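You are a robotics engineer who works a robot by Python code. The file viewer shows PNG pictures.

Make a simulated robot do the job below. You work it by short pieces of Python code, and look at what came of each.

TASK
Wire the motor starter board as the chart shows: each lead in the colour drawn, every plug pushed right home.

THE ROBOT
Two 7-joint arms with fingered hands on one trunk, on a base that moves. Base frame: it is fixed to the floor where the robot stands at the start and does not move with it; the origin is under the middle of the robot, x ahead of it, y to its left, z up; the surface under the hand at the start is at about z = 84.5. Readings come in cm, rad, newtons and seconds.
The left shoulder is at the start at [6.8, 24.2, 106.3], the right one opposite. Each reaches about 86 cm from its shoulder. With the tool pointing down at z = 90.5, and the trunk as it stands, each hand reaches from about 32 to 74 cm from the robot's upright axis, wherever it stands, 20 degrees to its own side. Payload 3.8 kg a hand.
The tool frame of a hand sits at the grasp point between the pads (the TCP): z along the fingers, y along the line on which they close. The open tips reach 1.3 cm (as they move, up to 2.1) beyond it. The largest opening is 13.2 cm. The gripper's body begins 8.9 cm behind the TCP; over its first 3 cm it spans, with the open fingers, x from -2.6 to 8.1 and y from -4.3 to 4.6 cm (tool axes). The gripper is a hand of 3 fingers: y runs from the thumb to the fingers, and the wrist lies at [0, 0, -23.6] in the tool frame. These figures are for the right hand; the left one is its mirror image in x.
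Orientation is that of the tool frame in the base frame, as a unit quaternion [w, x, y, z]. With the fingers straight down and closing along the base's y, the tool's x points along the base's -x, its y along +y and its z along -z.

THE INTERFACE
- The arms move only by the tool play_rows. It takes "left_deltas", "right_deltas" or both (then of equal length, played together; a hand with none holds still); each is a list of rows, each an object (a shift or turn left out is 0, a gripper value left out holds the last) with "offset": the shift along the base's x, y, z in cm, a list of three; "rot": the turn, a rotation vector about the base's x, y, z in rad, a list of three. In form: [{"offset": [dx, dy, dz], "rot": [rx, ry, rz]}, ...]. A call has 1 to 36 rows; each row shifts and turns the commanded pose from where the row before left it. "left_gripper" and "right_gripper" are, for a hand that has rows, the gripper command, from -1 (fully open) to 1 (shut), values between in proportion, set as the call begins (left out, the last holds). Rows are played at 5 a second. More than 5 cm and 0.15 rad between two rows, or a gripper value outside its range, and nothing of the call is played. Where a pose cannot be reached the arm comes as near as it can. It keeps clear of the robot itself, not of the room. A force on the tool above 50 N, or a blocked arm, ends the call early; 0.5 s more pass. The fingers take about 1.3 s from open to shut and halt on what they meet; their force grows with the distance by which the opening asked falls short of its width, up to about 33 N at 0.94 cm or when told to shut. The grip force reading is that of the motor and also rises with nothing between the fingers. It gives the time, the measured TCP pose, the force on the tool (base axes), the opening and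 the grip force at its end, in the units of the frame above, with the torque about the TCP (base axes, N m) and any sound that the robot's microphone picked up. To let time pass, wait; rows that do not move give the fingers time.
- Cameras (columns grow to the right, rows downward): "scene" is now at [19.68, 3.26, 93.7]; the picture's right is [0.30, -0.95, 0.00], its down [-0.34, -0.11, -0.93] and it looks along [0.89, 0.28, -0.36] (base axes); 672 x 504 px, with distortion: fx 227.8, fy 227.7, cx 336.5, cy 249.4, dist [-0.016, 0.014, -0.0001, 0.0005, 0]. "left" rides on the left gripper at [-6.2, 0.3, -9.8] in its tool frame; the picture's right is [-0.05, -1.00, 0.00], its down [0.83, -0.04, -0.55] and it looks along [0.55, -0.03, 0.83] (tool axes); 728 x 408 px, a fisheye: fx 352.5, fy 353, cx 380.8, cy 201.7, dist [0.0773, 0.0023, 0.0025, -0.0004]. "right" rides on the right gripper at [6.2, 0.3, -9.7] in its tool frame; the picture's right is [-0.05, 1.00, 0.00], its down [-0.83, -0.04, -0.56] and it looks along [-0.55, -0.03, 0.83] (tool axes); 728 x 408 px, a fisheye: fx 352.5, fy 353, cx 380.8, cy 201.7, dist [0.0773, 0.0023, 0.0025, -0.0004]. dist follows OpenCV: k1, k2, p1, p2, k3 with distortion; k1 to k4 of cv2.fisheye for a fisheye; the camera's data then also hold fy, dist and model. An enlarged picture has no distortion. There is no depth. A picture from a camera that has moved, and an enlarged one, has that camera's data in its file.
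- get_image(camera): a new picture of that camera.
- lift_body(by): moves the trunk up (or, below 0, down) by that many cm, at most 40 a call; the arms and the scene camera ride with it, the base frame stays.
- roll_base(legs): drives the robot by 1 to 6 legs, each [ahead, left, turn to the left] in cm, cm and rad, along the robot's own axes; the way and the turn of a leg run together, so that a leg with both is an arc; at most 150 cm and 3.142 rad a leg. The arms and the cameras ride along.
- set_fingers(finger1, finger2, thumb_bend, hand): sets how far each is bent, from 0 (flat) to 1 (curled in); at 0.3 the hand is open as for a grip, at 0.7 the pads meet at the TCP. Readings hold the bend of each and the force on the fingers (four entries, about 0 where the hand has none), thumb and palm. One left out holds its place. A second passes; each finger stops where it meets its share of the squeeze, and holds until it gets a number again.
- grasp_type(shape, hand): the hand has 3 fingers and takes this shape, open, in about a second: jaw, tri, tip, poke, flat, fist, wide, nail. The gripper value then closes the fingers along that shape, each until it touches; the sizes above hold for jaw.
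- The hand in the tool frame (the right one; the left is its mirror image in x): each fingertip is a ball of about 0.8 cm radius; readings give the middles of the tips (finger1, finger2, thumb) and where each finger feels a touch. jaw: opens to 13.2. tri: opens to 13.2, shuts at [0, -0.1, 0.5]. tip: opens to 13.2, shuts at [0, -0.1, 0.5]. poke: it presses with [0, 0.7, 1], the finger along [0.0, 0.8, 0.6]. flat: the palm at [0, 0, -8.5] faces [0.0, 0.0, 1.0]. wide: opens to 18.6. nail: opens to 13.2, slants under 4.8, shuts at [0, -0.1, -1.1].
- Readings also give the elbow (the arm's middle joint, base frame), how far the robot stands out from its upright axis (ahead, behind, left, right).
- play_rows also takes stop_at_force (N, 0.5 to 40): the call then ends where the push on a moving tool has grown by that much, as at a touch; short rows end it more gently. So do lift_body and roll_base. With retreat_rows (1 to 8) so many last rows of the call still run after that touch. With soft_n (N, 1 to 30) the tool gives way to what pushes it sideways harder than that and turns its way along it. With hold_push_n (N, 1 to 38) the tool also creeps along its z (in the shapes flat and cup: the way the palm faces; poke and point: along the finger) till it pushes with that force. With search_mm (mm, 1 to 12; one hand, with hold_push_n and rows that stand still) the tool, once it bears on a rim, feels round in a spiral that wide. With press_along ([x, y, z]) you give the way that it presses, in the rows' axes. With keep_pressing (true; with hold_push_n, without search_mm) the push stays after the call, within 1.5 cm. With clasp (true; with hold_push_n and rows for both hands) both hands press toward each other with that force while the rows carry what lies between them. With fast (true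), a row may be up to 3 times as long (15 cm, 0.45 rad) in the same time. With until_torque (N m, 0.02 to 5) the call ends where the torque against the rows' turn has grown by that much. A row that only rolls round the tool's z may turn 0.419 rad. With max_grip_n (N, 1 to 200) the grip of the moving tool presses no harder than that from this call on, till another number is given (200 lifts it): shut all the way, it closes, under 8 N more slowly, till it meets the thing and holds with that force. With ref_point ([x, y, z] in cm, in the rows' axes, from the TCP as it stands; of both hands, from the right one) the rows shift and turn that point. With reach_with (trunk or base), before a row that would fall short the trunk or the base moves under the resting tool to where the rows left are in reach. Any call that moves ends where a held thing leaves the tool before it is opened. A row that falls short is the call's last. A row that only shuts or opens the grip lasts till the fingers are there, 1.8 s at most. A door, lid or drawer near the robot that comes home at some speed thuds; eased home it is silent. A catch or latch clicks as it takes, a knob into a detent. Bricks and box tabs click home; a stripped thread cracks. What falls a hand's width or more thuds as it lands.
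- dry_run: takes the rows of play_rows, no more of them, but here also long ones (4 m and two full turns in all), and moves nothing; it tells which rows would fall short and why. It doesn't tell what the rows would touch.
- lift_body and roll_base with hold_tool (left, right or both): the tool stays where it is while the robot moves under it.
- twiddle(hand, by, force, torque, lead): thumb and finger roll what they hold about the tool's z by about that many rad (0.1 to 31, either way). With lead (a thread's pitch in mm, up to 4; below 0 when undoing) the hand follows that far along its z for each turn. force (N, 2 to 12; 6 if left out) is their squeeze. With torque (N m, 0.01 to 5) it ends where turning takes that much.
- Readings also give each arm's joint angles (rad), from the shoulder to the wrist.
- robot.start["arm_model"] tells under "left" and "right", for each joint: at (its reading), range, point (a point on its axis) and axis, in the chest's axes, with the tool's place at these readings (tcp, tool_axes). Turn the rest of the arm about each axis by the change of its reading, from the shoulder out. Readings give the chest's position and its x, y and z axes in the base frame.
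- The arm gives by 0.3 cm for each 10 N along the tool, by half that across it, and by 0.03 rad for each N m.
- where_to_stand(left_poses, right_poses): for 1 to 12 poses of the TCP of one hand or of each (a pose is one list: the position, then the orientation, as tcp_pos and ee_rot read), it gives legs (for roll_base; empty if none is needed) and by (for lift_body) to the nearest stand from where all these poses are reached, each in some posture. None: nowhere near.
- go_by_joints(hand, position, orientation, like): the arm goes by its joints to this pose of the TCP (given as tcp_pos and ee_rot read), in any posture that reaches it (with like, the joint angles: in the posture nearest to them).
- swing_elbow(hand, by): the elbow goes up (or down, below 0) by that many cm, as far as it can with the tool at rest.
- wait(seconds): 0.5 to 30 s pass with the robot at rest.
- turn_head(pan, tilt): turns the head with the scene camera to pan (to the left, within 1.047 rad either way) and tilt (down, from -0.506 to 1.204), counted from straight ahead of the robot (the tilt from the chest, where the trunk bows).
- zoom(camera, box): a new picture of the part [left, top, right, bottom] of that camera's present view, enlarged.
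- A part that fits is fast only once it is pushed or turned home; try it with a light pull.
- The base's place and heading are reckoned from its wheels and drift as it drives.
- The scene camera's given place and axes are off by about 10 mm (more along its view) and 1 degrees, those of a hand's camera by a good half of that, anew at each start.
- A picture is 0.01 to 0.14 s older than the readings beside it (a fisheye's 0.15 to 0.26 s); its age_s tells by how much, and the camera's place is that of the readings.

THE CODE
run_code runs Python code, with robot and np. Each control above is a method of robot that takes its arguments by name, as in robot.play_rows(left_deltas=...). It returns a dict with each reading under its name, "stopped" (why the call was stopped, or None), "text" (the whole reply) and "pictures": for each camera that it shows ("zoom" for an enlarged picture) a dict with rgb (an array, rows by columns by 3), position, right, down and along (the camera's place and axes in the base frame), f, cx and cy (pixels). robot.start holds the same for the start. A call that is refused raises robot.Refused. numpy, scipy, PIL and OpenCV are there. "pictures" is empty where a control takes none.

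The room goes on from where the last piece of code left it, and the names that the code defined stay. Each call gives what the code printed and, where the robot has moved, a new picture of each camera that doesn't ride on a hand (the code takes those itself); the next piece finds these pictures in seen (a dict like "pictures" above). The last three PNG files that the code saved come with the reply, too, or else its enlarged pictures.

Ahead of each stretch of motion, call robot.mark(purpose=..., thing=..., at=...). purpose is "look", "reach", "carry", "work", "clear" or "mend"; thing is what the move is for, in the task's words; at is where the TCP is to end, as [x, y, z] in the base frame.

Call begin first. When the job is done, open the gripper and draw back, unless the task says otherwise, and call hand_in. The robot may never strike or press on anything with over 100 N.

Request:
begin()

```text
The code runs in /workdir/runs/start0.
clock: 0.0
left_tcp_pos: [39.26, 45.18, 117.45]
left_ee_rot: [0.0, -0.001, 1.0, 0.0]
left_ft_force: [-0.1, 0.5, -0.3]
left_torque: [0.01, 0.04, 0.02]
left_gripper_width: 13.23
left_finger_force: 0.0
left_shape: jaw
left_bend: [0.3, 0.3, 0.3]
left_finger forces: [0.0, 0.0, 0.0, 0.0, 0.0, 0.1]
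left_fingertips: [[-1.19, 7.34, 0.58], [1.15, 7.41, 0.47], [0.03, -7.59, 0.37]]
left_joint angles: [0.468, 2.262, 0.41, 1.358, -0.941, 2.005, -1.358]
left_elbow: [12.9, 48.25, 126.74]
right_tcp_pos: [43.87, 3.08, 111.2]
right_ee_rot: [0.0, 0.001, 1.0, -0.001]
right_ft_force: [0.1, 0.2, 0.8]
right_torque: [0.01, 0.0, -0.05]
right_gripper_width: 13.18
right_finger_force: 0.1
right_shape: jaw
right_bend: [0.3, 0.3, 0.3]
right_finger forces: [0.1, 0.0, 0.0, 0.0, 0.1, 0.0]
right_fingertips: [[1.18, 7.47, 0.49], [-1.14, 7.31, 0.49], [-0.07, -7.42, 0.39]]
right_joint angles: [2.356, 0.597, -0.976, 1.414, 1.894, -2.011, -0.091]
right_elbow: [38.81, -23.26, 121.35]
trunk travel left (down, up): [-37.5, 10.7]
robot x, y, heading: [0.08, 0.18, -0.004]
stands out: [48.4, 28.0, 55.9, 30.7]
chest position: [4.12, 0.06, 107.42]
chest axes: [[0.8929, 0.0, -0.4503], [0.0, 1.0, 0.0], [0.4503, 0.0, 0.8929]]
head pan, tilt: [0.309, 0.367]
at 0 s; pictures: scene
```

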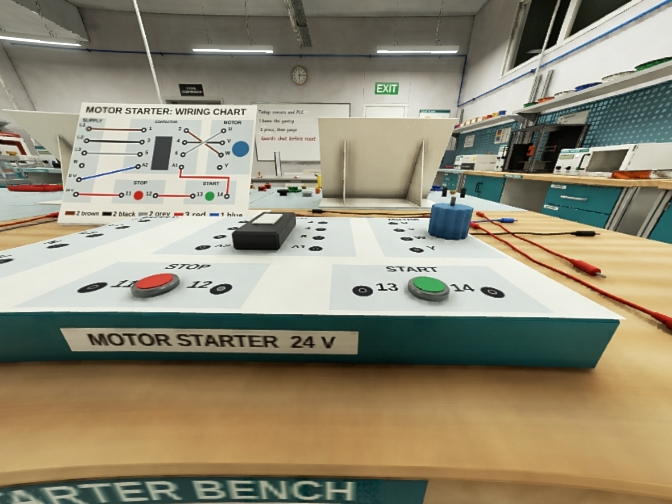

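```python
from PIL import Image
import json
def save(p,name):
    Image.fromarray(p['rgb']).save(name)
print(robot.start.keys())
print(robot.start['arm_model'])
r=robot.zoom(camera='scene',box=[55,95,265,230]); print(r['text']); save(r['pictures']['zoom'],'a.png')
for c in ['left','right']:
    r=robot.get_image(camera=c); p=r['pictures'][c]; save(p,c+'.png'); print({k:v for k,v in p.items() if k!='rgb'})
```

```text
dict_keys(['stopped', 'text', 'clock', 'left_tcp_pos', 'left_ee_rot', 'left_ft_force', 'left_torque', 'left_gripper_width', 'left_finger_force', 'left_shape', 'left_bend', 'left_finger forces', 'left_fingertips', 'left_joint angles', 'left_elbow', 'right_tcp_pos', 'right_ee_rot', 'right_ft_force', 'right_torque', 'right_gripper_width', 'right_finger_force', 'right_shape', 'right_bend', 'right_finger forces', 'right_fingertips', 'right_joint angles', 'right_elbow', 'trunk travel left (down, up)', 'robot x, y, heading', 'stands out', 'chest position', 'chest axes', 'head pan, tilt', 'pictures', 'arm_model'])
{'left': {'at': [0.46792, 2.26195, 0.40945, 1.35839, -0.94038, 2.00503, -1.35734], 'range': [[-1.15192, 2.96706], [-0.40143, 2.56563], [-2.56563, 2.56563], [0.03491, 2.51327], [-2.86234, 2.86234], [-2.00713, 2.00713], [-3.00197, 3.00197]], 'point': [[2.0, 17.39, 0.0], [2.92, 24.23, 0.21], [1.26, 31.8, 6.0], [-0.69, 48.38, 21.46], [4.13, 49.05, 30.16], [16.31, 45.18, 45.85], [18.79, 45.18, 40.95]], 'axis': [[0.0, -0.9553, -0.2955], [0.8925, -0.1333, 0.4309], [0.172, -0.7826, -0.5983], [0.7378, 0.5048, -0.4482], [-0.6019, 0.1912, -0.7754], [0.188, 0.9775, 0.0951], [-0.451, -0.0001, 0.8925]], 'slides': [False, False, False, False, False, False, False], 'tcp': [26.97, 45.18, 24.76], 'tool_axes': [[-0.8925, -0.0011, -0.451], [-0.0011, 1.0, -0.0004], [0.451, 0.0001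, -0.8925]]}, 'right': {'at': [2.35619, 0.59603, -0.97634, 1.41372, 1.89298, -2.0101, -0.09111], 'range': [[-1.15192, 2.96706], [-0.40143, 2.56563], [-2.56563, 2.56563], [0.03491, 2.51327], [-2.86234, 2.86234], [-2.00713, 2.00713], [-3.00197, 3.00197]], 'point': [[2.0, -17.39, 0.0], [3.44, -23.26, 3.33], [9.98, -24.03, 10.41], [24.58, -23.07, 27.85], [25.55, -15.15, 33.83], [23.19, 3.08, 42.29], [25.67, 3.08, 37.38]], 'axis': [[0.0, -0.9553, 0.2955], [0.7071, -0.209, -0.6755], [0.6763, -0.0789, 0.7324], [-0.7014, -0.3729, 0.6075], [-0.1166, 0.9008, 0.4183], [0.8891, -0.093, 0.4482], [0.4502, 0.0008, -0.8929]], 'slides': [False, False, False, False, False, False, False], 'tcp': [33.83, 3.1, 21.19], 'tool_axes': [[-0.8929, 0.0021, -0.4502], [0.0015, 1.0, 0.0017], [0.4502, 0.0008, -0.8929]]}}
3.23 times; it has an f, cx and cy of its own
{'position': array([ 45.61,  45.51, 127.12]), 'right': array([ 0.0527, -0.9986, -0.0023]), 'down': array([-0.8316, -0.0451,  0.5536]), 'along': array([-0.5529, -0.0273, -0.8328]), 'f': 352.5, 'cx': 380.8, 'cy': 201.7, 'fy': 353.0, 'dist': array([ 0.0773,  0.0023,  0.0025, -0.0004]), 'model': 'fisheye', 'age_s': 0.219}
{'position': array([ 37.69,   3.45, 120.9 ]), 'right': array([5.540e-02, 9.984e-01, 1.000e-04]), 'down': array([ 0.8301, -0.046 ,  0.5556]), 'along': array([ 0.5549, -0.0306, -0.8314]), 'f': 352.5, 'cx': 380.8, 'cy': 201.7, 'fy': 353.0, 'dist': array([ 0.0773,  0.0023,  0.0025, -0.0004]), 'model': 'fisheye', 'age_s': 0.238}
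at 0 s; pictures: a.png, left.png, right.png
```

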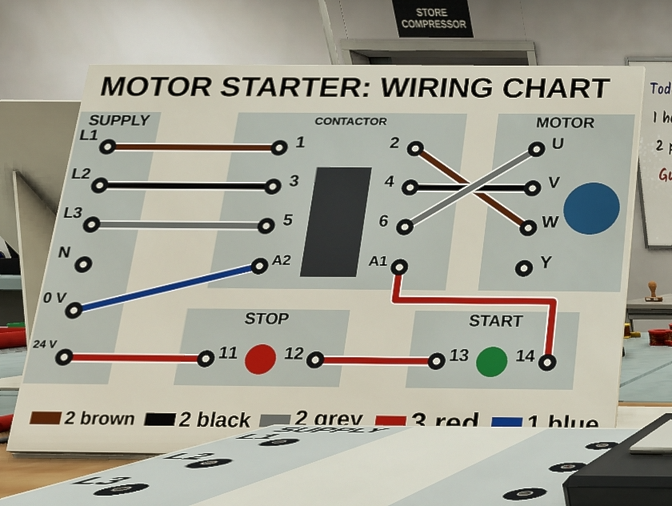

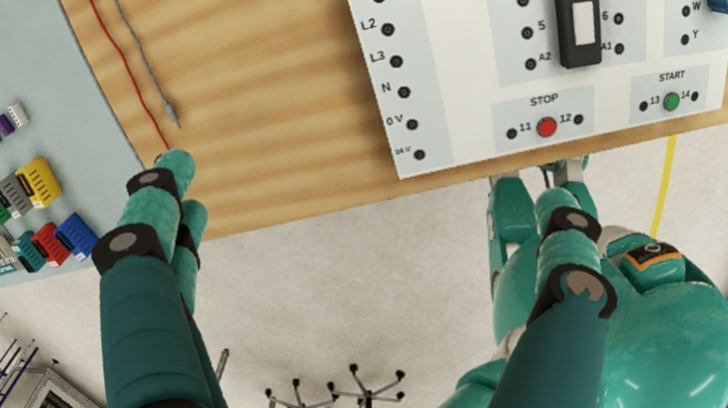

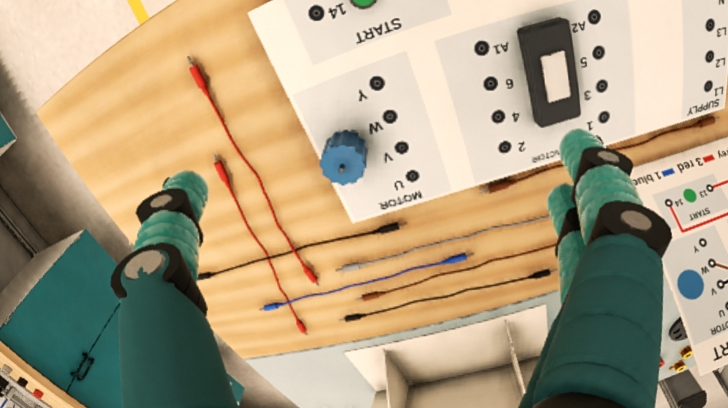

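```python
r=robot.zoom(camera='right',box=[160,40,400,230]); print(r['text']); z1=r['pictures']['zoom']; save(z1,'a.png');print({k:v for k,v in z1.items() if k!='rgb'}, z1['rgb'].shape)
r=robot.zoom(camera='right',box=[180,170,480,350]); z2=r['pictures']['zoom']; save(z2,'b.png')
r=robot.zoom(camera='right',box=[430,60,728,320]); z3=r['pictures']['zoom']; save(z3,'c.png')
```

```text
2.58 times; it has an f, cx and cy of its own
{'position': array([ 37.69,   3.45, 120.9 ]), 'right': array([5.540e-02, 9.984e-01, 1.000e-04]), 'down': array([ 0.8301, -0.046 ,  0.5556]), 'along': array([ 0.5549, -0.0306, -0.8314]), 'f': 910.3, 'cx': 675.4, 'cy': 570.3, 'age_s': 0.238} (728, 728, 3)
at 0 s; pictures: a.png, b.png, c.png
```

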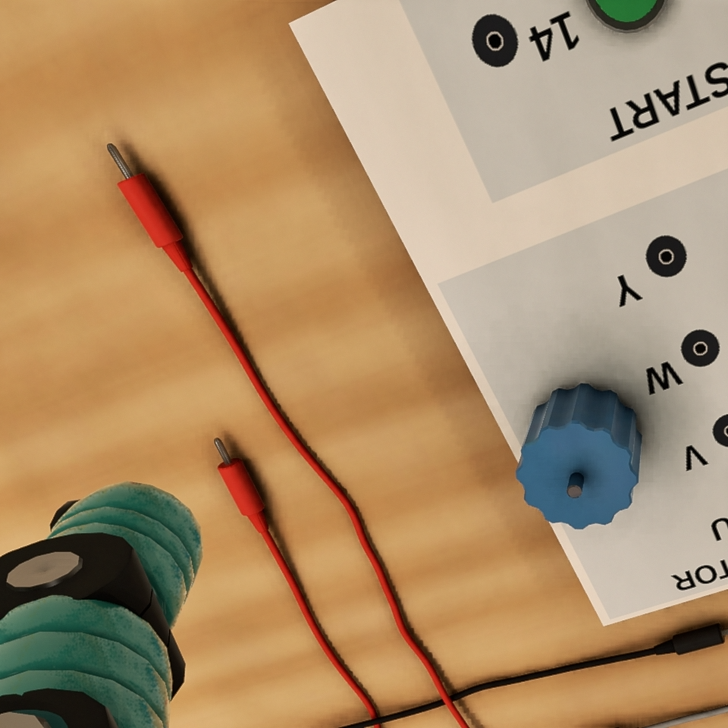

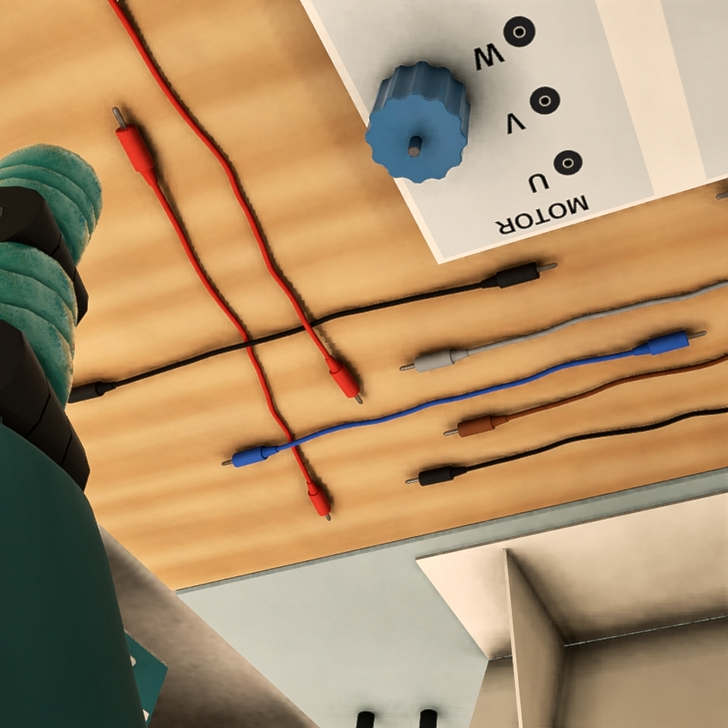

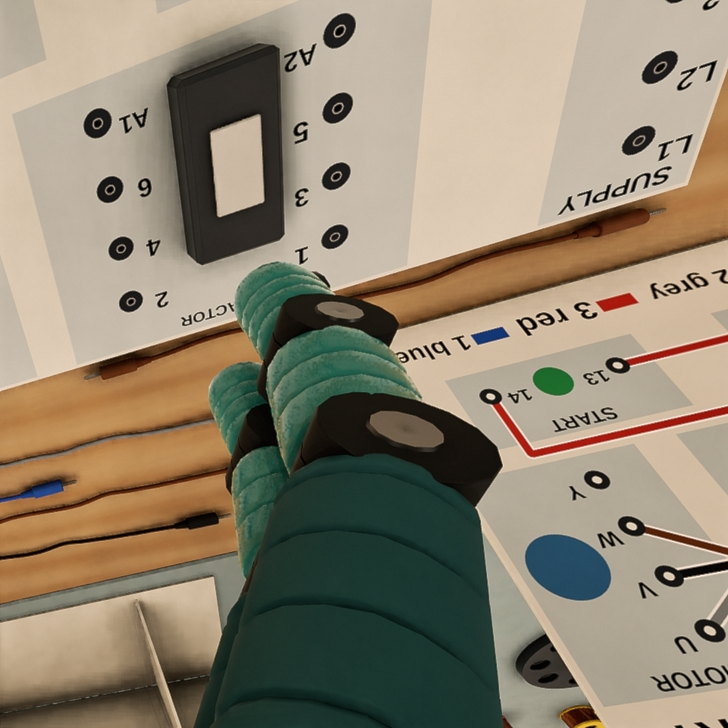

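```python
import cv2
from scipy.spatial.transform import Rotation as Rot
def Rc(p): return np.stack([p['right'],p['down'],p['along']],1)
def KK(p): return np.array([[p['f'],0,p['cx']],[0,p.get('fy',p['f']),p['cy']],[0,0,1.]])
def rays(p,uv):
    uv=np.asarray(uv,float).reshape(-1,1,2)
    if p.get('model')=='fisheye': n=cv2.fisheye.undistortPoints(uv,KK(p),np.asarray(p['dist'],float))
    elif 'dist' in p: n=cv2.undistortPoints(uv,KK(p),np.asarray(p['dist'],float))
    else: n=cv2.undistortPoints(uv,KK(p),None)
    d=np.c_[n.reshape(-1,2),np.ones(len(uv))]@Rc(p).T
    return d/np.linalg.norm(d,axis=1,keepdims=True)
def proj(p,X):
    X=np.asarray(X,float).reshape(-1,3); c=(X-p['position'])@Rc(p)
    if p.get('model')=='fisheye':
        r=np.hypot(c[:,0],c[:,1]); th=np.arctan2(r,c[:,2]); k=p['dist']
        td=th*(1+k[0]*th**2+k[1]*th**4+k[2]*th**6+k[3]*th**8); s=td/np.maximum(r,1e-9)
        return np.c_[p['f']*c[:,0]*s+p['cx'],p.get('fy',p['f'])*c[:,1]*s+p['cy']]
    x=c[:,0]/c[:,2]; y=c[:,1]/c[:,2]
    if 'dist' in p:
        k1,k2,p1,p2,k3=p['dist']; r2=x*x+y*y; s=1+k1*r2+k2*r2**2+k3*r2**3
        x,y=x*s+2*p1*x*y+p2*(r2+2*x*x),y*s+p1*(r2+2*y*y)+2*p2*x*y
    return np.c_[p['f']*x+p['cx'],p.get('fy',p['f'])*y+p['cy']]
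def onz(p,uv,z):
    d=rays(p,uv); t=(z-p['position'][2])/d[:,2]; return p['position']+d*t[:,None]
def tri(obs):
    A=np.zeros((3,3));b=np.zeros(3);L=[]
    for p,uv in obs:
        d=rays(p,uv)[0];M=np.eye(3)-np.outer(d,d);A+=M;b+=M@p['position'];L.append((M,p['position']))
    X=np.linalg.solve(A,b); return X,[round(float(np.linalg.norm(M@(X-o))),2) for M,o in L]
S0=robot.get_image(camera='scene')['pictures']['scene'];L0=robot.get_image(camera='left')['pictures']['left'];R0=robot.get_image(camera='right')['pictures']['right']
print({k:v for k,v in S0.items() if k!='rgb'})
np.set_printoptions(precision=2,suppress=True,linewidth=150)
print('14',tri([(S0,(492,292)),(L0,(695,96)),(R0,(316,13))]))
print('13',tri([(S0,(363,291)),(L0,(644,106))]))
print('12',tri([(S0,(221,289)),(L0,(578,119))]))
print('11',tri([(S0,(92,289)),(L0,(512,133))]))
print('A1',tri([(L0,(619,48)),(R0,(481,48))]))
print('A2',tri([(L0,(530,64)),(R0,(594,17))]))
print('Y',tri([(S0,(417,250)),(L0,(684,39)),(R0,(377,83))]))
print('L3',tri([(L0,(396,61)),(R0,(710,25))]))
def topview(p,z,x0,x1,y0,y1,s=10):
    # picture up = +x, left = +y
    xs=np.arange(x1,x0,-1/s); ys=np.arange(y1,y0,-1/s)
    X,Y=np.meshgrid(xs,ys,indexing='ij'); P=np.c_[X.ravel(),Y.ravel(),np.full(X.size,z)]
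    uv=proj(p,P).astype(np.float32); 
    uv[((P-p['position'])@p['along'])<=0]=-10
    return cv2.remap(p['rgb'],uv[:,0].reshape(X.shape),uv[:,1].reshape(X.shape),cv2.INTER_CUBIC)
def grid(im,x0,x1,y0,y1,s,step=10):
    im=im.copy()
    for x in range(int(np.ceil(x0/step))*step,int(x1)+1,step):
        v=int((x1-x)*s); cv2.line(im,(0,v),(im.shape[1],v),(0,255,255),1); cv2.putText(im,str(x),(2,v-2),0,0.4,(255,0,255),1)
    for y in range(int(np.ceil(y0/step))*step,int(y1)+1,step):
        u=int((y1-y)*s); cv2.line(im,(u,0),(u,im.shape[0]),(0,255,255),1); cv2.putText(im,str(y),(u+2,12),0,0.4,(255,0,255),1)
    return im
Image.fromarray(grid(topview(R0,81,15,100,-50,70,8),15,100,-50,70,8)).save('a.png')
Image.fromarray(grid(topview(L0,81,15,100,-30,90,8),15,100,-30,90,8)).save('b.png')
```

```text
{'position': array([19.68,  3.26, 93.7 ]), 'right': array([ 0.3041, -0.9526,  0.    ]), 'down': array([-0.3407, -0.1088, -0.9339]), 'along': array([ 0.8896,  0.284 , -0.3577]), 'f': 227.8, 'cx': 336.5, 'cy': 249.4, 'fy': 227.7, 'dist': array([-0.016 ,  0.014 , -0.0001,  0.0005,  0.    ]), 'model': 'radial', 'age_s': 0.104}
14 (array([39.07, -3.44, 83.49]), [0.63, 0.62, 0.64])
13 (array([35.6 ,  6.36, 83.67]), [0.35, 0.35])
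12 (array([32.23, 17.43, 83.9 ]), [0.15, 0.15])
11 (array([29.04, 27.01, 84.08]), [0.08, 0.08])
A1 (array([43.32, 13.72, 83.51]), [0.66, 0.66])
A2 (array([39.31, 26.34, 83.8 ]), [0.74, 0.74])
Y (array([46.85,  2.37, 83.57]), [0.63, 0.84, 0.57])
L3 (array([38.15, 43.21, 84.31]), [0.78, 0.78])
at 0 s; pictures: a.png, b.png
```

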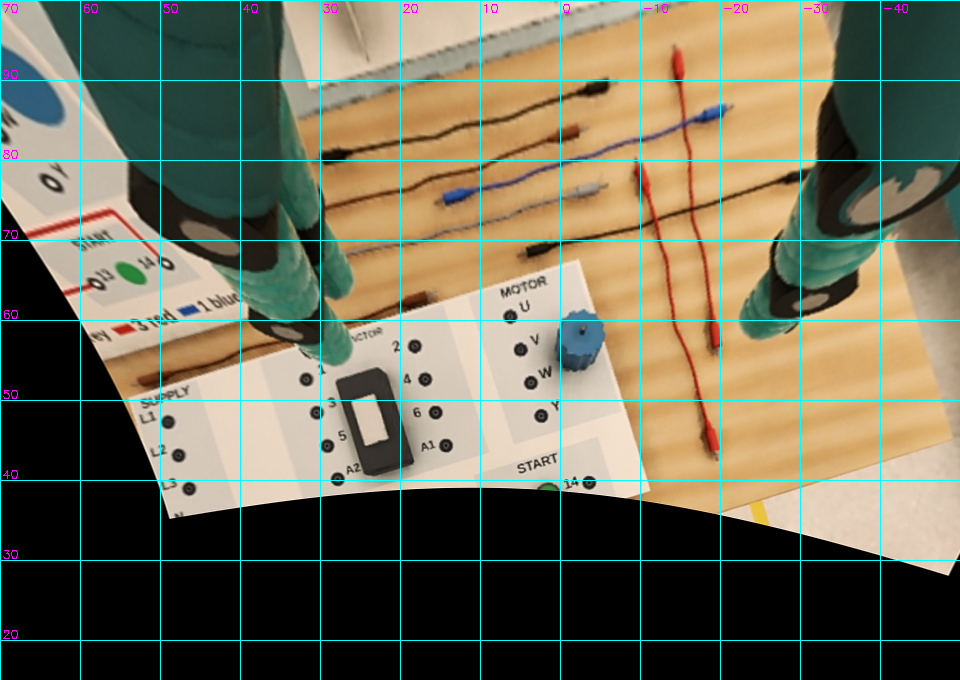

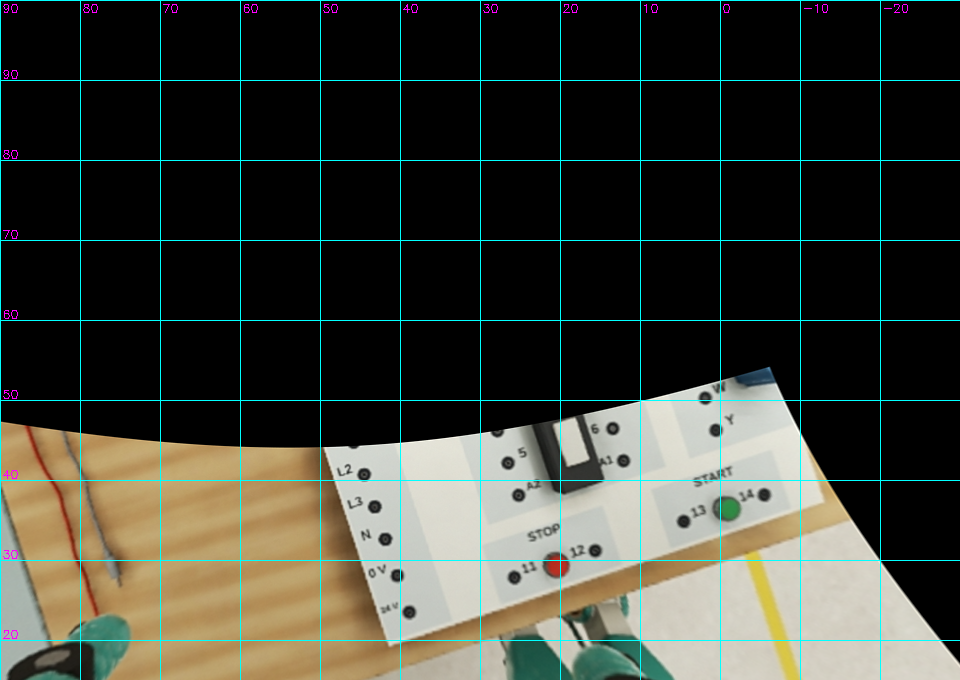

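```python
import time
r=robot.zoom(camera='scene',box=[540,225,672,335]); zs=r['pictures']['zoom']; save(zs,'a.png')
r=robot.zoom(camera='right',box=[165,35,245,115]); zr=r['pictures']['zoom']; save(zr,'b.png')
r=robot.zoom(camera='scene',box=[400,245,520,335]); zs2=r['pictures']['zoom']; save(zs2,'c.png')
```

```text
at 0 s; pictures: a.png, b.png, c.png
```

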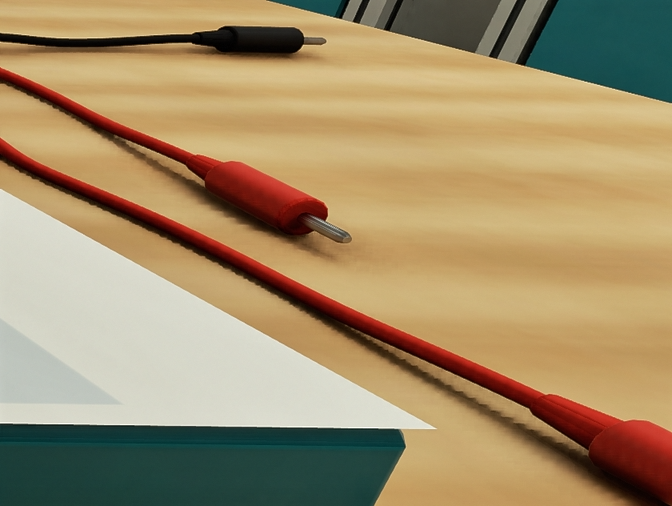

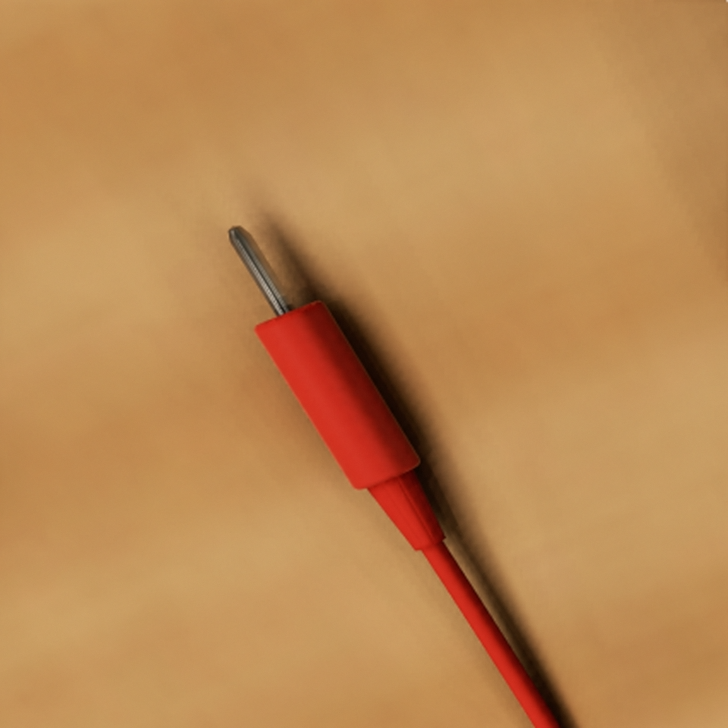

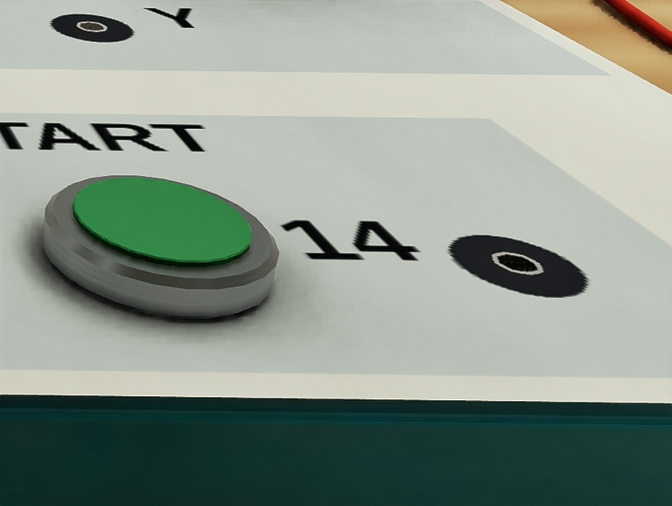

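```python
print(tri([(zs,(351,239)),(z1,(217,438))]))
print(tri([(zs,(436,428)),(z1,(289,23))]))
for z in (80.5,81.5):
    P=onz(zr,[(233,227),(287,314),(388,479),(431,545),(255,327),(321,301)],z); print(P)
    print('pin',np.linalg.norm(P[0]-P[1]),'body',np.linalg.norm(P[1]-P[2]),'tail',np.linalg.norm(P[2]-P[3]),'dia',np.linalg.norm(P[4]-P[5]))
# board front face bottom
print(onz(S0,[(628,320),(0,311),(336,315)],84.0))
for uv in [(595,367),(336,364),(10,361)]:
    print([onz(S0,[uv],z)[0] for z in (80,80.5,81)])
print(onz(z1,[(472,40),(518,40),(487,40),(502,40)],84.3))
```

```text
(array([ 55.82, -21.26,  79.52]), [0.83, 0.83])
(array([ 38.35, -10.95,  83.47]), [0.76, 0.76])
[[ 42.55 -19.89  80.5 ]
 [ 43.88 -19.53  80.5 ]
 [ 46.56 -18.82  80.5 ]
 [ 47.69 -18.48  80.5 ]
 [ 44.05 -20.13  80.5 ]
 [ 43.72 -18.89  80.5 ]]
pin 1.380219428313393 body 2.765083816871187 tail 1.1816151814836988 dia 1.2813676868188222
[[ 42.43 -19.31  81.5 ]
 [ 43.73 -18.96  81.5 ]
 [ 46.34 -18.27  81.5 ]
 [ 47.44 -17.94  81.5 ]
 [ 43.89 -19.55  81.5 ]
 [ 43.57 -18.34  81.5 ]]
pin 1.3460555810779176 body 2.6966411481367585 tail 1.1523672809519183 dia 1.249650664867863
[[ 37.3  -11.07  84.  ]
 [ 25.51  29.37  84.  ]
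 [ 31.91   7.2   84.  ]]
[array([ 37.  , -10.54,  80.  ]), array([ 36.37, -10.04,  80.5 ]), array([35.74, -9.54, 81.  ])]
[array([31.52,  7.08, 80.  ]), array([31.09,  6.94, 80.5 ]), array([30.66,  6.8 , 81.  ])]
[array([24.87, 29.88, 80.  ]), array([24.68, 28.91, 80.5 ]), array([24.49, 27.94, 81.  ])]
[[39.56 -3.74 84.3 ]
 [39.65 -2.14 84.3 ]
 [39.59 -3.22 84.3 ]
 [39.62 -2.7  84.3 ]]
at 0 s; pictures: none, as the robot has not moved
```

```python
robot.mark(purpose='reach',thing='red lead plug',at=[45,-19,90])
r=robot.grasp_type(shape='tip',hand='right'); print(r['text'])
save(robot.get_image(camera='right')['pictures']['right'],'a.png')
```

```text
clock: 0.9
left_tcp_pos: [39.26, 45.18, 117.45]
left_ee_rot: [0.0, -0.001, 1.0, 0.0]
left_ft_force: [-0.1, 0.0, -1.2]
left_torque: [0.0, 0.02, 0.0]
left_gripper_width: 13.23
left_finger_force: 0.0
left_shape: jaw
left_bend: [0.3, 0.3, 0.3]
left_finger forces: [0.0, 0.0, 0.0, 0.0, 0.0, 0.1]
left_fingertips: [[-1.19, 7.34, 0.58], [1.15, 7.41, 0.47], [0.03, -7.59, 0.37]]
left_joint angles: [0.468, 2.262, 0.41, 1.358, -0.941, 2.005, -1.358]
left_elbow: [12.9, 48.25, 126.74]
right_tcp_pos: [43.87, 3.07, 111.2]
right_ee_rot: [0.0, 0.001, 1.0, 0.0]
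right_ft_force: [0.2, -1.0, 0.2]
right_torque: [0.0, 0.02, 0.02]
right_gripper_width: 13.18
right_finger_force: 0.2
right_shape: tip
right_bend: [0.3, 0.3, 0.3]
right_finger forces: [0.0, 0.1, 0.0, 0.1, 0.1, 0.1]
right_fingertips: [[1.18, 7.47, 0.49], [-1.14, 7.31, 0.49], [-0.07, -7.42, 0.39]]
right_joint angles: [2.356, 0.597, -0.976, 1.414, 1.894, -2.011, -0.091]
right_elbow: [38.81, -23.26, 121.35]
trunk travel left (down, up): [-37.5, 10.7]
robot x, y, heading: [0.08, 0.18, -0.004]
stands out: [48.4, 28.0, 55.9, 30.7]
chest position: [4.12, 0.06, 107.42]
chest axes: [[0.8929, 0.0, -0.4503], [0.0, 1.0, 0.0], [0.4503, 0.0, 0.8929]]
head pan, tilt: [0.309, 0.367]
at 1 s; pictures: scene, a.png
```

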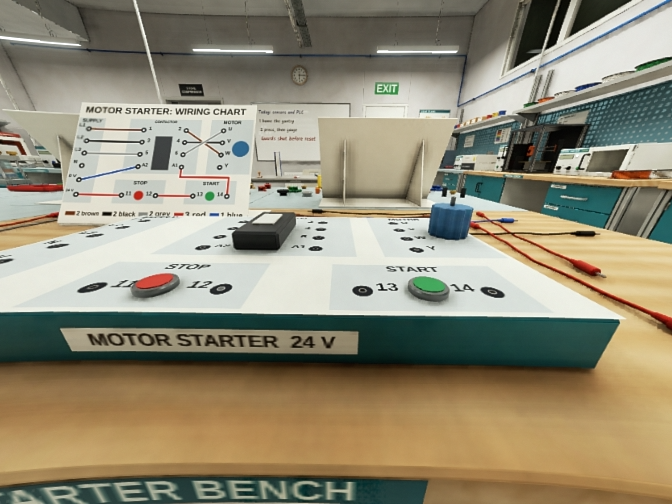

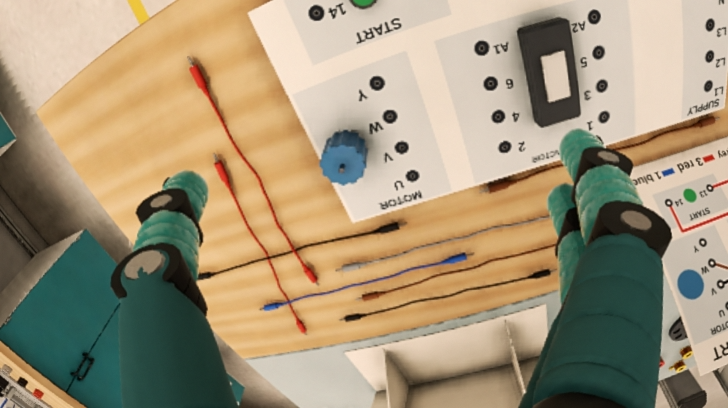

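```python
AM=robot.start['arm_model']
ST=dict(r)
def q2R(q): return Rot.from_quat([q[1],q[2],q[3],q[0]]).as_matrix()
def R2q(R):
    q=Rot.from_matrix(R).as_quat(); return [float(q[3]),float(q[0]),float(q[1]),float(q[2])]
def chest(st): return np.array(st['chest position']),np.array(st['chest axes']).T
def rotv(a,t):
    K=np.array([[0,-a[2],a[1]],[a[2],0,-a[0]],[-a[1],a[0],0]]); return np.eye(3)+np.sin(t)*K+(1-np.cos(t))*K@K
_M={h:dict(at=np.array(AM[h]['at']),pt=np.array(AM[h]['point']),ax=np.array(AM[h]['axis'])/np.linalg.norm(AM[h]['axis'],axis=1,keepdims=True),rg=np.array(AM[h]['range']),tcp=np.array(AM[h]['tcp']),R=Rot.from_matrix(np.array(AM[h]['tool_axes']).T).as_matrix()) for h in AM}
def fk(h,q,ch,full=False):
    m=_M[h]; R=ch[1].copy(); t=ch[0].copy(); P=[];A=[]
    for i in range(7):
        P.append(R@m['pt'][i]+t);A.append(R@m['ax'][i])
        Ri=rotv(m['ax'][i],q[i]-m['at'][i]); t=t+R@(m['pt'][i]-Ri@m['pt'][i]); R=R@Ri
    p=R@m['tcp']+t; Rt=R@m['R']
    return (p,Rt,np.array(P),np.array(A)) if full else (p,Rt)
for h in ['left','right']:
    p,R,P,A=fk(h,ST[h+'_joint angles'],chest(ST),True); print(h,p,R2q(R)); print(P); print(A)
```

```text
left [ 39.36  45.25 117.41] [0.0008316938761792112, -0.00032982896989972233, 0.9999995733717207, 0.00022968352897955827]
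[[  5.91  17.45 106.52]
 [  6.82  24.29 106.29]
 [  7.95  31.86 112.21]
 [ 13.17  48.44 126.89]
 [ 21.38  49.11 132.5 ]
 [ 39.32  45.24 141.04]
 [ 39.33  45.24 135.55]]
[[-0.13 -0.96 -0.26]
 [ 0.99 -0.13 -0.02]
 [-0.12 -0.78 -0.61]
 [ 0.46  0.5  -0.73]
 [-0.89  0.19 -0.42]
 [ 0.21  0.98  0.  ]
 [-0.   -0.    1.  ]]
right [ 43.86   3.11 111.12] [-0.0004693439091083818, 0.001181259676609259, 0.9999991582405606, 0.0002604995999054772]
[[  5.91 -17.33 106.52]
 [  8.69 -23.2  108.84]
 [ 17.72 -23.98 112.22]
 [ 38.61 -23.04 121.22]
 [ 42.17 -15.13 126.13]
 [ 43.88   3.1  134.75]
 [ 43.88   3.1  129.25]]
[[ 0.13 -0.96  0.26]
 [ 0.33 -0.21 -0.92]
 [ 0.93 -0.08  0.35]
 [-0.35 -0.37  0.86]
 [ 0.08  0.9   0.43]
 [ 1.   -0.09 -0.  ]
 [-0.    0.   -1.  ]]
at 1 s; pictures: none, as the robot has not moved
```

```python
r=robot.zoom(camera='left',box=[440,120,728,408]); save(r['pictures']['zoom'],'a.png')
r=robot.zoom(camera='left',box=[20,0,240,220]); save(r['pictures']['zoom'],'b.png')
r=robot.zoom(camera='scene',box=[0,130,160,290]); save(r['pictures']['zoom'],'c.png')
TH=0.305
U=np.array([np.cos(TH),np.sin(TH),0]);V=np.array([-np.sin(TH),np.cos(TH),0]);Z=np.array([0,0,1.])
def uv2(u,v,z): return u*U+v*V+z*Z
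def toolR(h,pdir,a,cfg='A'):
    # tool frame for a plug lying with pin direction pdir, hand leaning back by a
    p=np.array(pdir,float);p/=np.linalg.norm(p)
    z=-np.cos(a)*Z+np.sin(a)*p; c=np.sin(a)*Z+np.cos(a)*p
    if cfg=='B': c=-c
    x=c if h=='right' else -c
    return np.stack([x,np.cross(z,x),z],1)
for name,h,u,v,pd in [('black2 R','right',83.7,-30.5,-V),('black2 L','right',85,2.6,V),('black2 L','left',85,2.6,V),('blue L','right',76,-10,V),('grey1 R','right',72,-26,-V),('redA far','right',71.4,-33,U),('redA near','right',37,-32,-U)]:
    for a in (0.6,0.95):
        pose=list(uv2(u,v,81.4))+R2q(toolR(h,pd,a))
        try:
            w=robot.where_to_stand(**{h+'_poses':[pose]}); print(name,h,a,w.get('legs'),w.get('by'),w['text'][:200])
        except Exception as e: print(name,e)
```

```text
black2 R right 0.6 [[15.0, 0.0, 0.0], [0.0, 0.0, 1.047]] 0.0 legs: [[15.0, 0.0, 0.0], [0.0, 0.0, 1.047]]
by: 0.0
black2 R right 0.95 [[15.0, 0.0, 0.0], [0.0, 0.0, 1.047]] 0.0 legs: [[15.0, 0.0, 0.0], [0.0, 0.0, 1.047]]
by: 0.0
black2 L right 0.6 [[15.0, 0.0, 0.0], [0.0, 0.0, 1.047]] 0.0 legs: [[15.0, 0.0, 0.0], [0.0, 0.0, 1.047]]
by: 0.0
black2 L right 0.95 [[15.0, 7.5, 0.0], [0.0, 0.0, 1.047]] 0.0 legs: [[15.0, 7.5, 0.0], [0.0, 0.0, 1.047]]
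by: 0.0
black2 L left 0.6 [[22.5, -15.0, 0.0], [0.0, 0.0, -0.262]] 0.0 legs: [[22.5, -15.0, 0.0], [0.0, 0.0, -0.262]]
by: 0.0
black2 L left 0.95 [[22.5, -15.0, 0.0], [0.0, 0.0, -0.524]] 0.0 legs: [[22.5, -15.0, 0.0], [0.0, 0.0, -0.524]]
by: 0.0
blue L right 0.6 [[15.0, 0.0, 0.0], [0.0, 0.0, 0.524]] 0.0 legs: [[15.0, 0.0, 0.0], [0.0, 0.0, 0.524]]
by: 0.0
blue L right 0.95 [[15.0, 7.5, 0.0], [0.0, 0.0, 0.524]] 0.0 legs: [[15.0, 7.5, 0.0], [0.0, 0.0, 0.524]]
by: 0.0
grey1 R right 0.6 [[15.0, 7.5, 0.0], [0.0, 0.0, 0.262]] 0.0 legs: [[15.0, 7.5, 0.0], [0.0, 0.0, 0.262]]
by: 0.0
grey1 R right 0.95 [[15.0, 15.0, 0.0], [0.0, 0.0, 0.262]] 0.0 legs: [[15.0, 15.0, 0.0], [0.0, 0.0, 0.262]]
by: 0.0
redA far right 0.6 [[7.5, 7.5, 0.0]] 0.0 legs: [[7.5, 7.5, 0.0]]
by: 0.0
redA far right 0.95 [] -10.0 legs: []
by: -10.0
redA near right 0.6 [] 0.0 legs: []
by: 0.0
redA near right 0.95 [[7.5, 0.0, 0.0]] 0.0 legs: [[7.5, 0.0, 0.0]]
by: 0.0
at 1 s; pictures: scene, a.png, b.png, c.png
```

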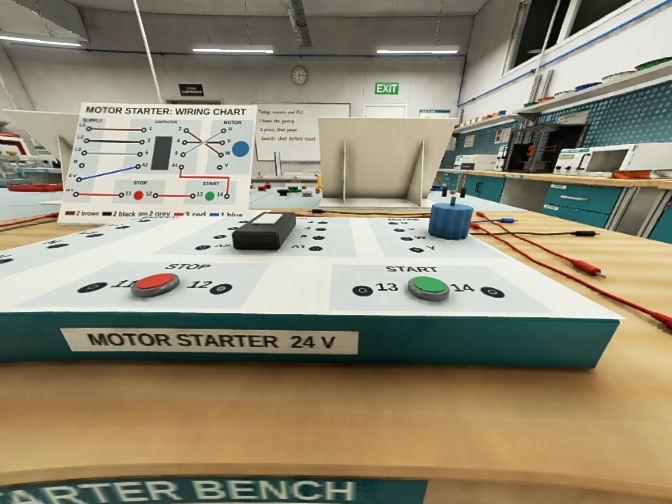

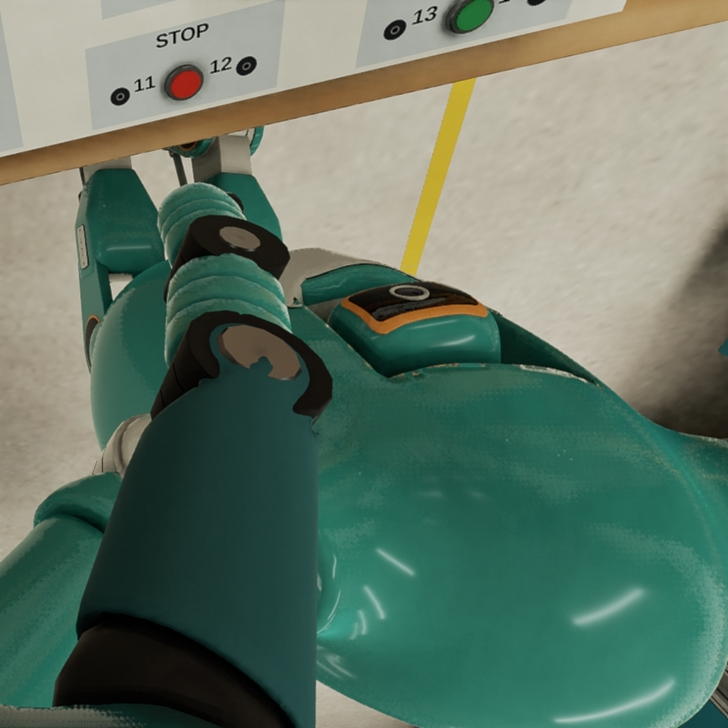

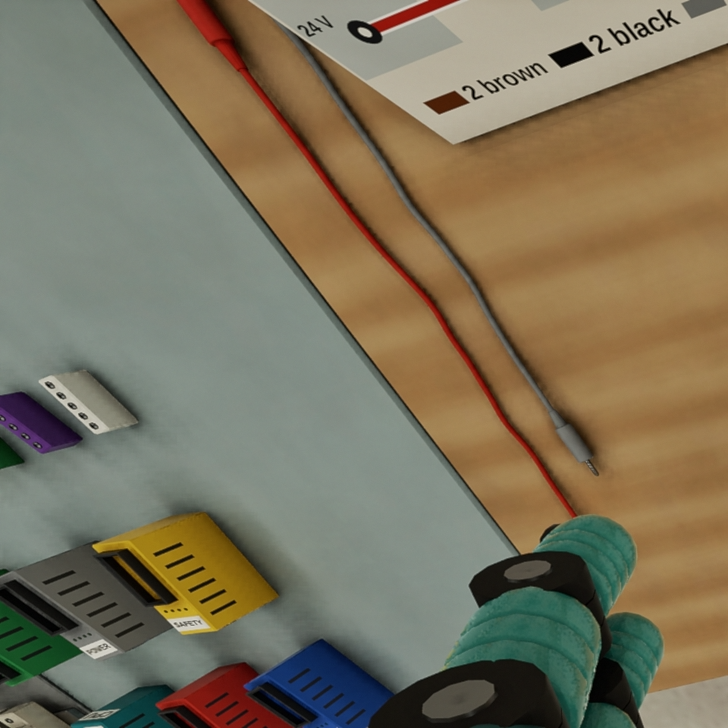

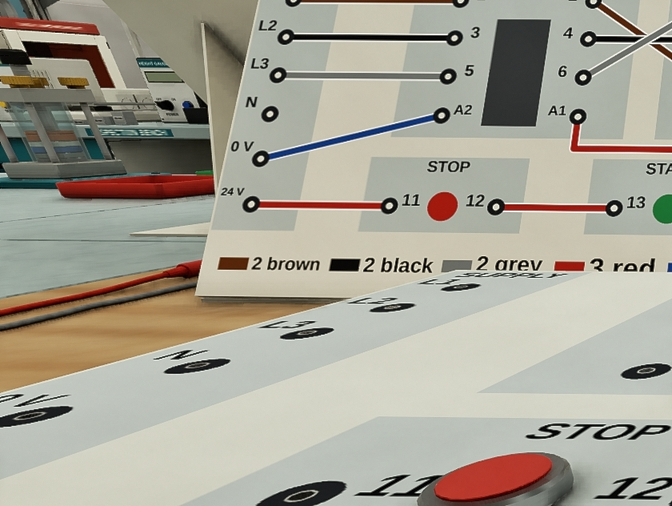

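```python
robot.mark(purpose='look',thing='room under the bench',at=[43.9,3.1,111.2])
r=robot.turn_head(pan=0.305,tilt=1.1); ST=dict(r)
print(r['head pan, tilt'],r['pictures'].keys())
S1=robot.get_image(camera='scene')['pictures']['scene'];print({k:v for k,v in S1.items() if k!='rgb'})
```

```text
[0.307, 0.998] dict_keys([])
{'position': array([16.92,  2.35, 87.64]), 'right': array([ 0.3 , -0.95,  0.  ]), 'down': array([-0.8 , -0.25, -0.54]), 'along': array([ 0.52,  0.16, -0.84]), 'f': 227.8, 'cx': 336.5, 'cy': 249.4, 'fy': 227.7, 'dist': array([-0.02,  0.01, -0.  ,  0.  ,  0.  ]), 'model': 'radial', 'age_s': 0.102}
at 2 s; pictures: scene
```

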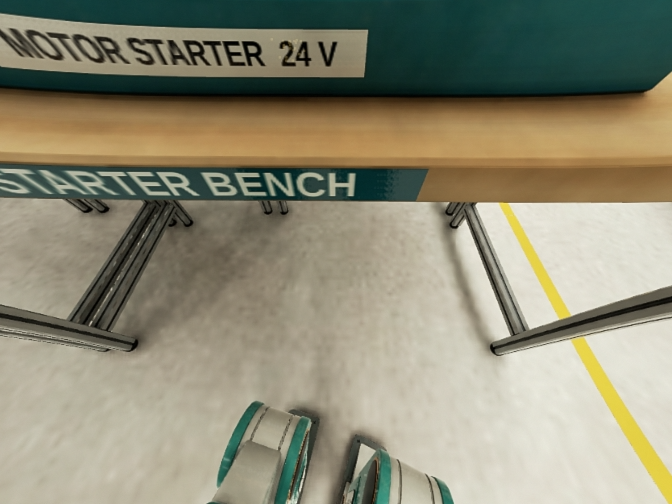

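```python
def ik(h,p,R,ch,q0,it=60,marg=0.04,null=None):
    m=_M[h]; lo=m['rg'][:,0]+marg; hi=m['rg'][:,1]-marg; q=np.clip(np.array(q0,float),lo,hi)
    for k in range(it):
        pp,RR,P,A=fk(h,q,ch,True)
        e=np.r_[p-pp,25*Rot.from_matrix(R@RR.T).as_rotvec()]
        if np.linalg.norm(e)<0.03: break
        J=np.r_[np.cross(A,pp-P).T,25*A.T]
        w=np.ones(7)
        for _ in range(2):
            Jw=J*w; dq=w*(Jw.T@np.linalg.solve(Jw@Jw.T+4*np.eye(6),e))
            bad=((q+dq>hi)&(q>=hi-1e-6))|((q+dq<lo)&(q<=lo+1e-6))
            if not bad.any(): break
            w[bad]=0
        s=np.abs(dq).max()
        if s>0.4: dq*=0.4/s
        q=np.clip(q+dq,lo,hi)
    return q,np.linalg.norm(e)
CH0=chest(ST)
def chest_at(u,v,hd):
    Rz=rotv(Z,hd); return uv2(u,v,0)+Rz@np.array([4.04,-0.1,107.42]),Rz@CH0[1]
rng=np.random.default_rng(0)
def iks(h,p,R,ch,n=8):
    m=_M[h]; out=[]
    for i in range(n):
        q0=rng.uniform(m['rg'][:,0],m['rg'][:,1])*0.7+0.3*m['rg'].mean(1)
        q,e=ik(h,p,R,ch,q0,50)
        if e<0.1: out.append(q)
    return out
def insR(h,lean,a):
    # plug vertical; tool z points down and along the horizontal direction 'lean'
    z=-np.sin(a)*Z+np.cos(a)*lean; c=-np.cos(a)*Z-np.sin(a)*lean
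    x=c if h=='right' else -c
    return np.stack([x,np.cross(z,x),z],1)
def hd(t): return np.cos(t)*U+np.sin(t)*V
a=0.96
picks=[('blk2L',85,2.6,V),('brn1L',79,8,V),('brn1R',78,-24,-V),('gr1R',72,-26,-V),('gr1L',73,8,V),('blk1L',66,-18,V),('blk1R',65,-31,-V),('blueL',76,-10,V),('brn2R',65,-1.6,-V),('brn2L',65,33,V)]
ins=[('2',58,.5),('U',58,-11.5),('W',49,-11.5),('L1',58,29.5),('1',58,13),('0V',41,29.5),('A2',45,13)]
t0=time.time()
for st in [(8,0,0.45),(8,10,0.6),(10,5,0.5),(6,12,0.8)]:
    ch=chest_at(st[0],st[1],TH+st[2])
    print(st,{n:len(iks('right',uv2(u,v,81.4),toolR('right',pd,a),ch,6)) for n,u,v,pd in picks})
    print('   ',{n:[len(iks('right',uv2(u,v,86.5),insR('right',hd(t),a),ch,4)) for t in (0,0.6)] for n,u,v in ins},time.time()-t0)
```

```text
(8, 0, 0.45) {'blk2L': 6, 'brn1L': 5, 'brn1R': 3, 'gr1R': 6, 'gr1L': 4, 'blk1L': 6, 'blk1R': 5, 'blueL': 6, 'brn2R': 2, 'brn2L': 4}
    {'2': [3, 2], 'U': [0, 0], 'W': [0, 0], 'L1': [3, 4], '1': [3, 3], '0V': [1, 2], 'A2': [2, 0]} 3.5659751892089844
(8, 10, 0.6) {'blk2L': 4, 'brn1L': 6, 'brn1R': 6, 'gr1R': 6, 'gr1L': 6, 'blk1L': 4, 'blk1R': 6, 'blueL': 5, 'brn2R': 4, 'brn2L': 5}
    {'2': [0, 0], 'U': [0, 0], 'W': [0, 0], 'L1': [1, 4], '1': [3, 0], '0V': [0, 2], 'A2': [0, 0]} 7.307461500167847
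(10, 5, 0.5) {'blk2L': 5, 'brn1L': 6, 'brn1R': 4, 'gr1R': 6, 'gr1L': 6, 'blk1L': 4, 'blk1R': 5, 'blueL': 6, 'brn2R': 5, 'brn2L': 6}
    {'2': [0, 0], 'U': [0, 0], 'W': [0, 0], 'L1': [1, 3], '1': [1, 2], '0V': [0, 1], 'A2': [0, 0]} 10.44096827507019
(6, 12, 0.8) {'blk2L': 4, 'brn1L': 5, 'brn1R': 6, 'gr1R': 6, 'gr1L': 4, 'blk1L': 3, 'blk1R': 6, 'blueL': 3, 'brn2R': 6, 'brn2L': 5}
    {'2': [0, 0], 'U': [0, 1], 'W': [0, 0], 'L1': [1, 4], '1': [0, 0], '0V': [2, 0], 'A2': [0, 0]} 13.999382734298706
at 2 s; pictures: none, as the robot has not moved
```

```python
def short(r,hs=('right',)):
    print('stopped:',r['stopped'],'clock',r['clock'])
    for h in hs:
        print(h,'pos',r[h+'_tcp_pos'],'rot',r[h+'_ee_rot'],'F',r[h+'_ft_force'],'w',r[h+'_gripper_width'],'ff',r[h+'_finger_force'])
        print('  tips',r[h+'_fingertips'],'bend',r[h+'_bend'],'fF',r[h+'_finger forces'],'q',r[h+'_joint angles'],'elbow',r[h+'_elbow'])
robot.mark(purpose='reach',thing='brown lead plug',at=[54,7,108])
rows=[{'offset':[10/5,4/5,-3/5]}]*5
print(robot.dry_run(right_deltas=rows)['text'])
r=robot.play_rows(right_deltas=rows,right_gripper=0.6); ST=dict(r); print(r['text'])
R1=robot.get_image(camera='right')['pictures']['right']; save(R1,'a.png')
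```

```text
every row is in reach
right fingertips at the last pose, as now bent (base frame): [[52.7, 14.5, 107.6], [55.1, 14.5, 107.6], [53.8, -0.4, 107.7]]
clock: 3.8
left_tcp_pos: [39.26, 45.2, 117.46]
left_ee_rot: [0.001, -0.001, 1.0, 0.0]
left_ft_force: [0.6, -0.6, -0.6]
left_torque: [0.0, 0.02, -0.01]
left_gripper_width: 13.23
left_finger_force: 0.2
left_shape: jaw
left_bend: [0.3, 0.3, 0.3]
left_finger forces: [0.0, 0.1, 0.0, 0.0, 0.0, 0.1]
left_fingertips: [[-1.19, 7.34, 0.58], [1.15, 7.41, 0.47], [0.03, -7.59, 0.37]]
left_joint angles: [0.471, 2.264, 0.41, 1.354, -0.941, 2.009, -1.36]
left_elbow: [13.15, 48.1, 126.89]
right_tcp_pos: [53.81, 7.11, 108.03]
right_ee_rot: [-0.001, 0.001, 1.0, -0.001]
right_ft_force: [0.0, -0.6, 0.2]
right_torque: [-0.01, -0.02, -0.02]
right_gripper_width: 5.86
right_finger_force: 0.1
right_shape: tip
right_bend: [0.56, 0.56, 0.47]
right_finger forces: [0.0, 0.0, 0.0, 0.1, 0.0, 0.1]
right_fingertips: [[1.32, 3.13, 0.7], [-1.21, 3.22, 0.63], [0.05, -4.39, 0.52]]
right_joint angles: [2.489, 0.4, -1.346, 0.834, 1.922, -1.847, -0.538]
right_elbow: [37.05, -15.82, 122.55]
right joints allow a turn about the tool's z of: [3.665, -2.443]
trunk travel left (down, up): [-37.5, 10.7]
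robot x, y, heading: [0.08, 0.18, -0.004]
stands out: [59.0, 28.0, 55.9, 30.2]
chest position: [4.05, 0.0, 107.22]
chest axes: [[0.8919, -0.0001, -0.4523], [0.0, 1.0, -0.0001], [0.4523, 0.0001, 0.8919]]
head pan, tilt: [0.307, 0.998]
at 4 s; pictures: scene, a.png
```

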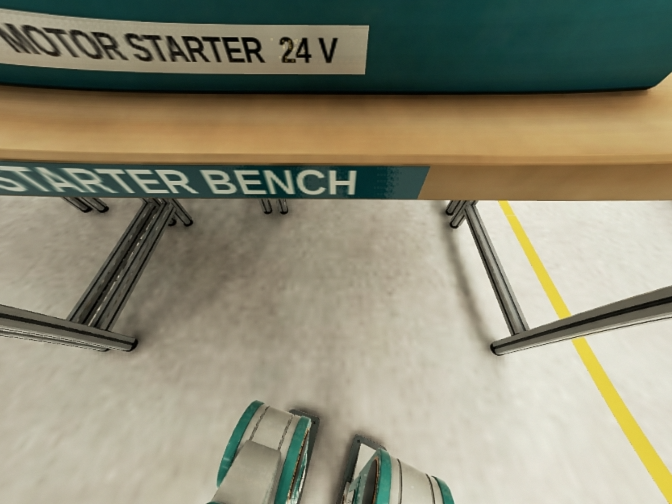

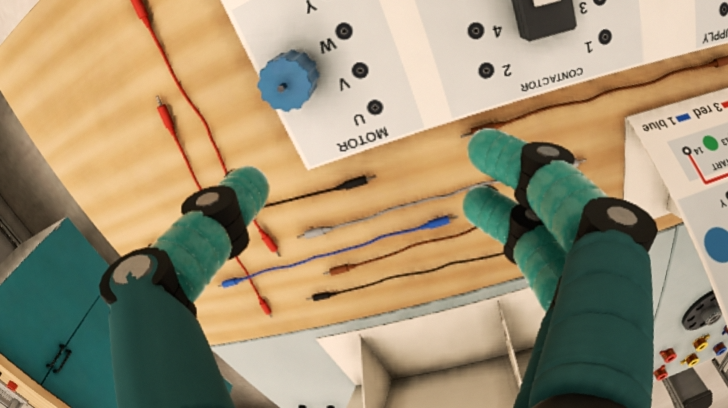

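```python
r=robot.get_image(camera='right'); print(r.keys()); print(r['text'])
R1=r['pictures']['right']; save(R1,'a.png')
r=robot.zoom(camera='right',box=[400,100,700,330]); save(r['pictures']['zoom'],'b.png')
print([m for m in dir(robot) if not m.startswith('_')])
```

```text
dict_keys(['stopped', 'text', 'taken', 'pictures'])
taken
['Refused', 'start']
at 4 s; pictures: a.png, b.png
```

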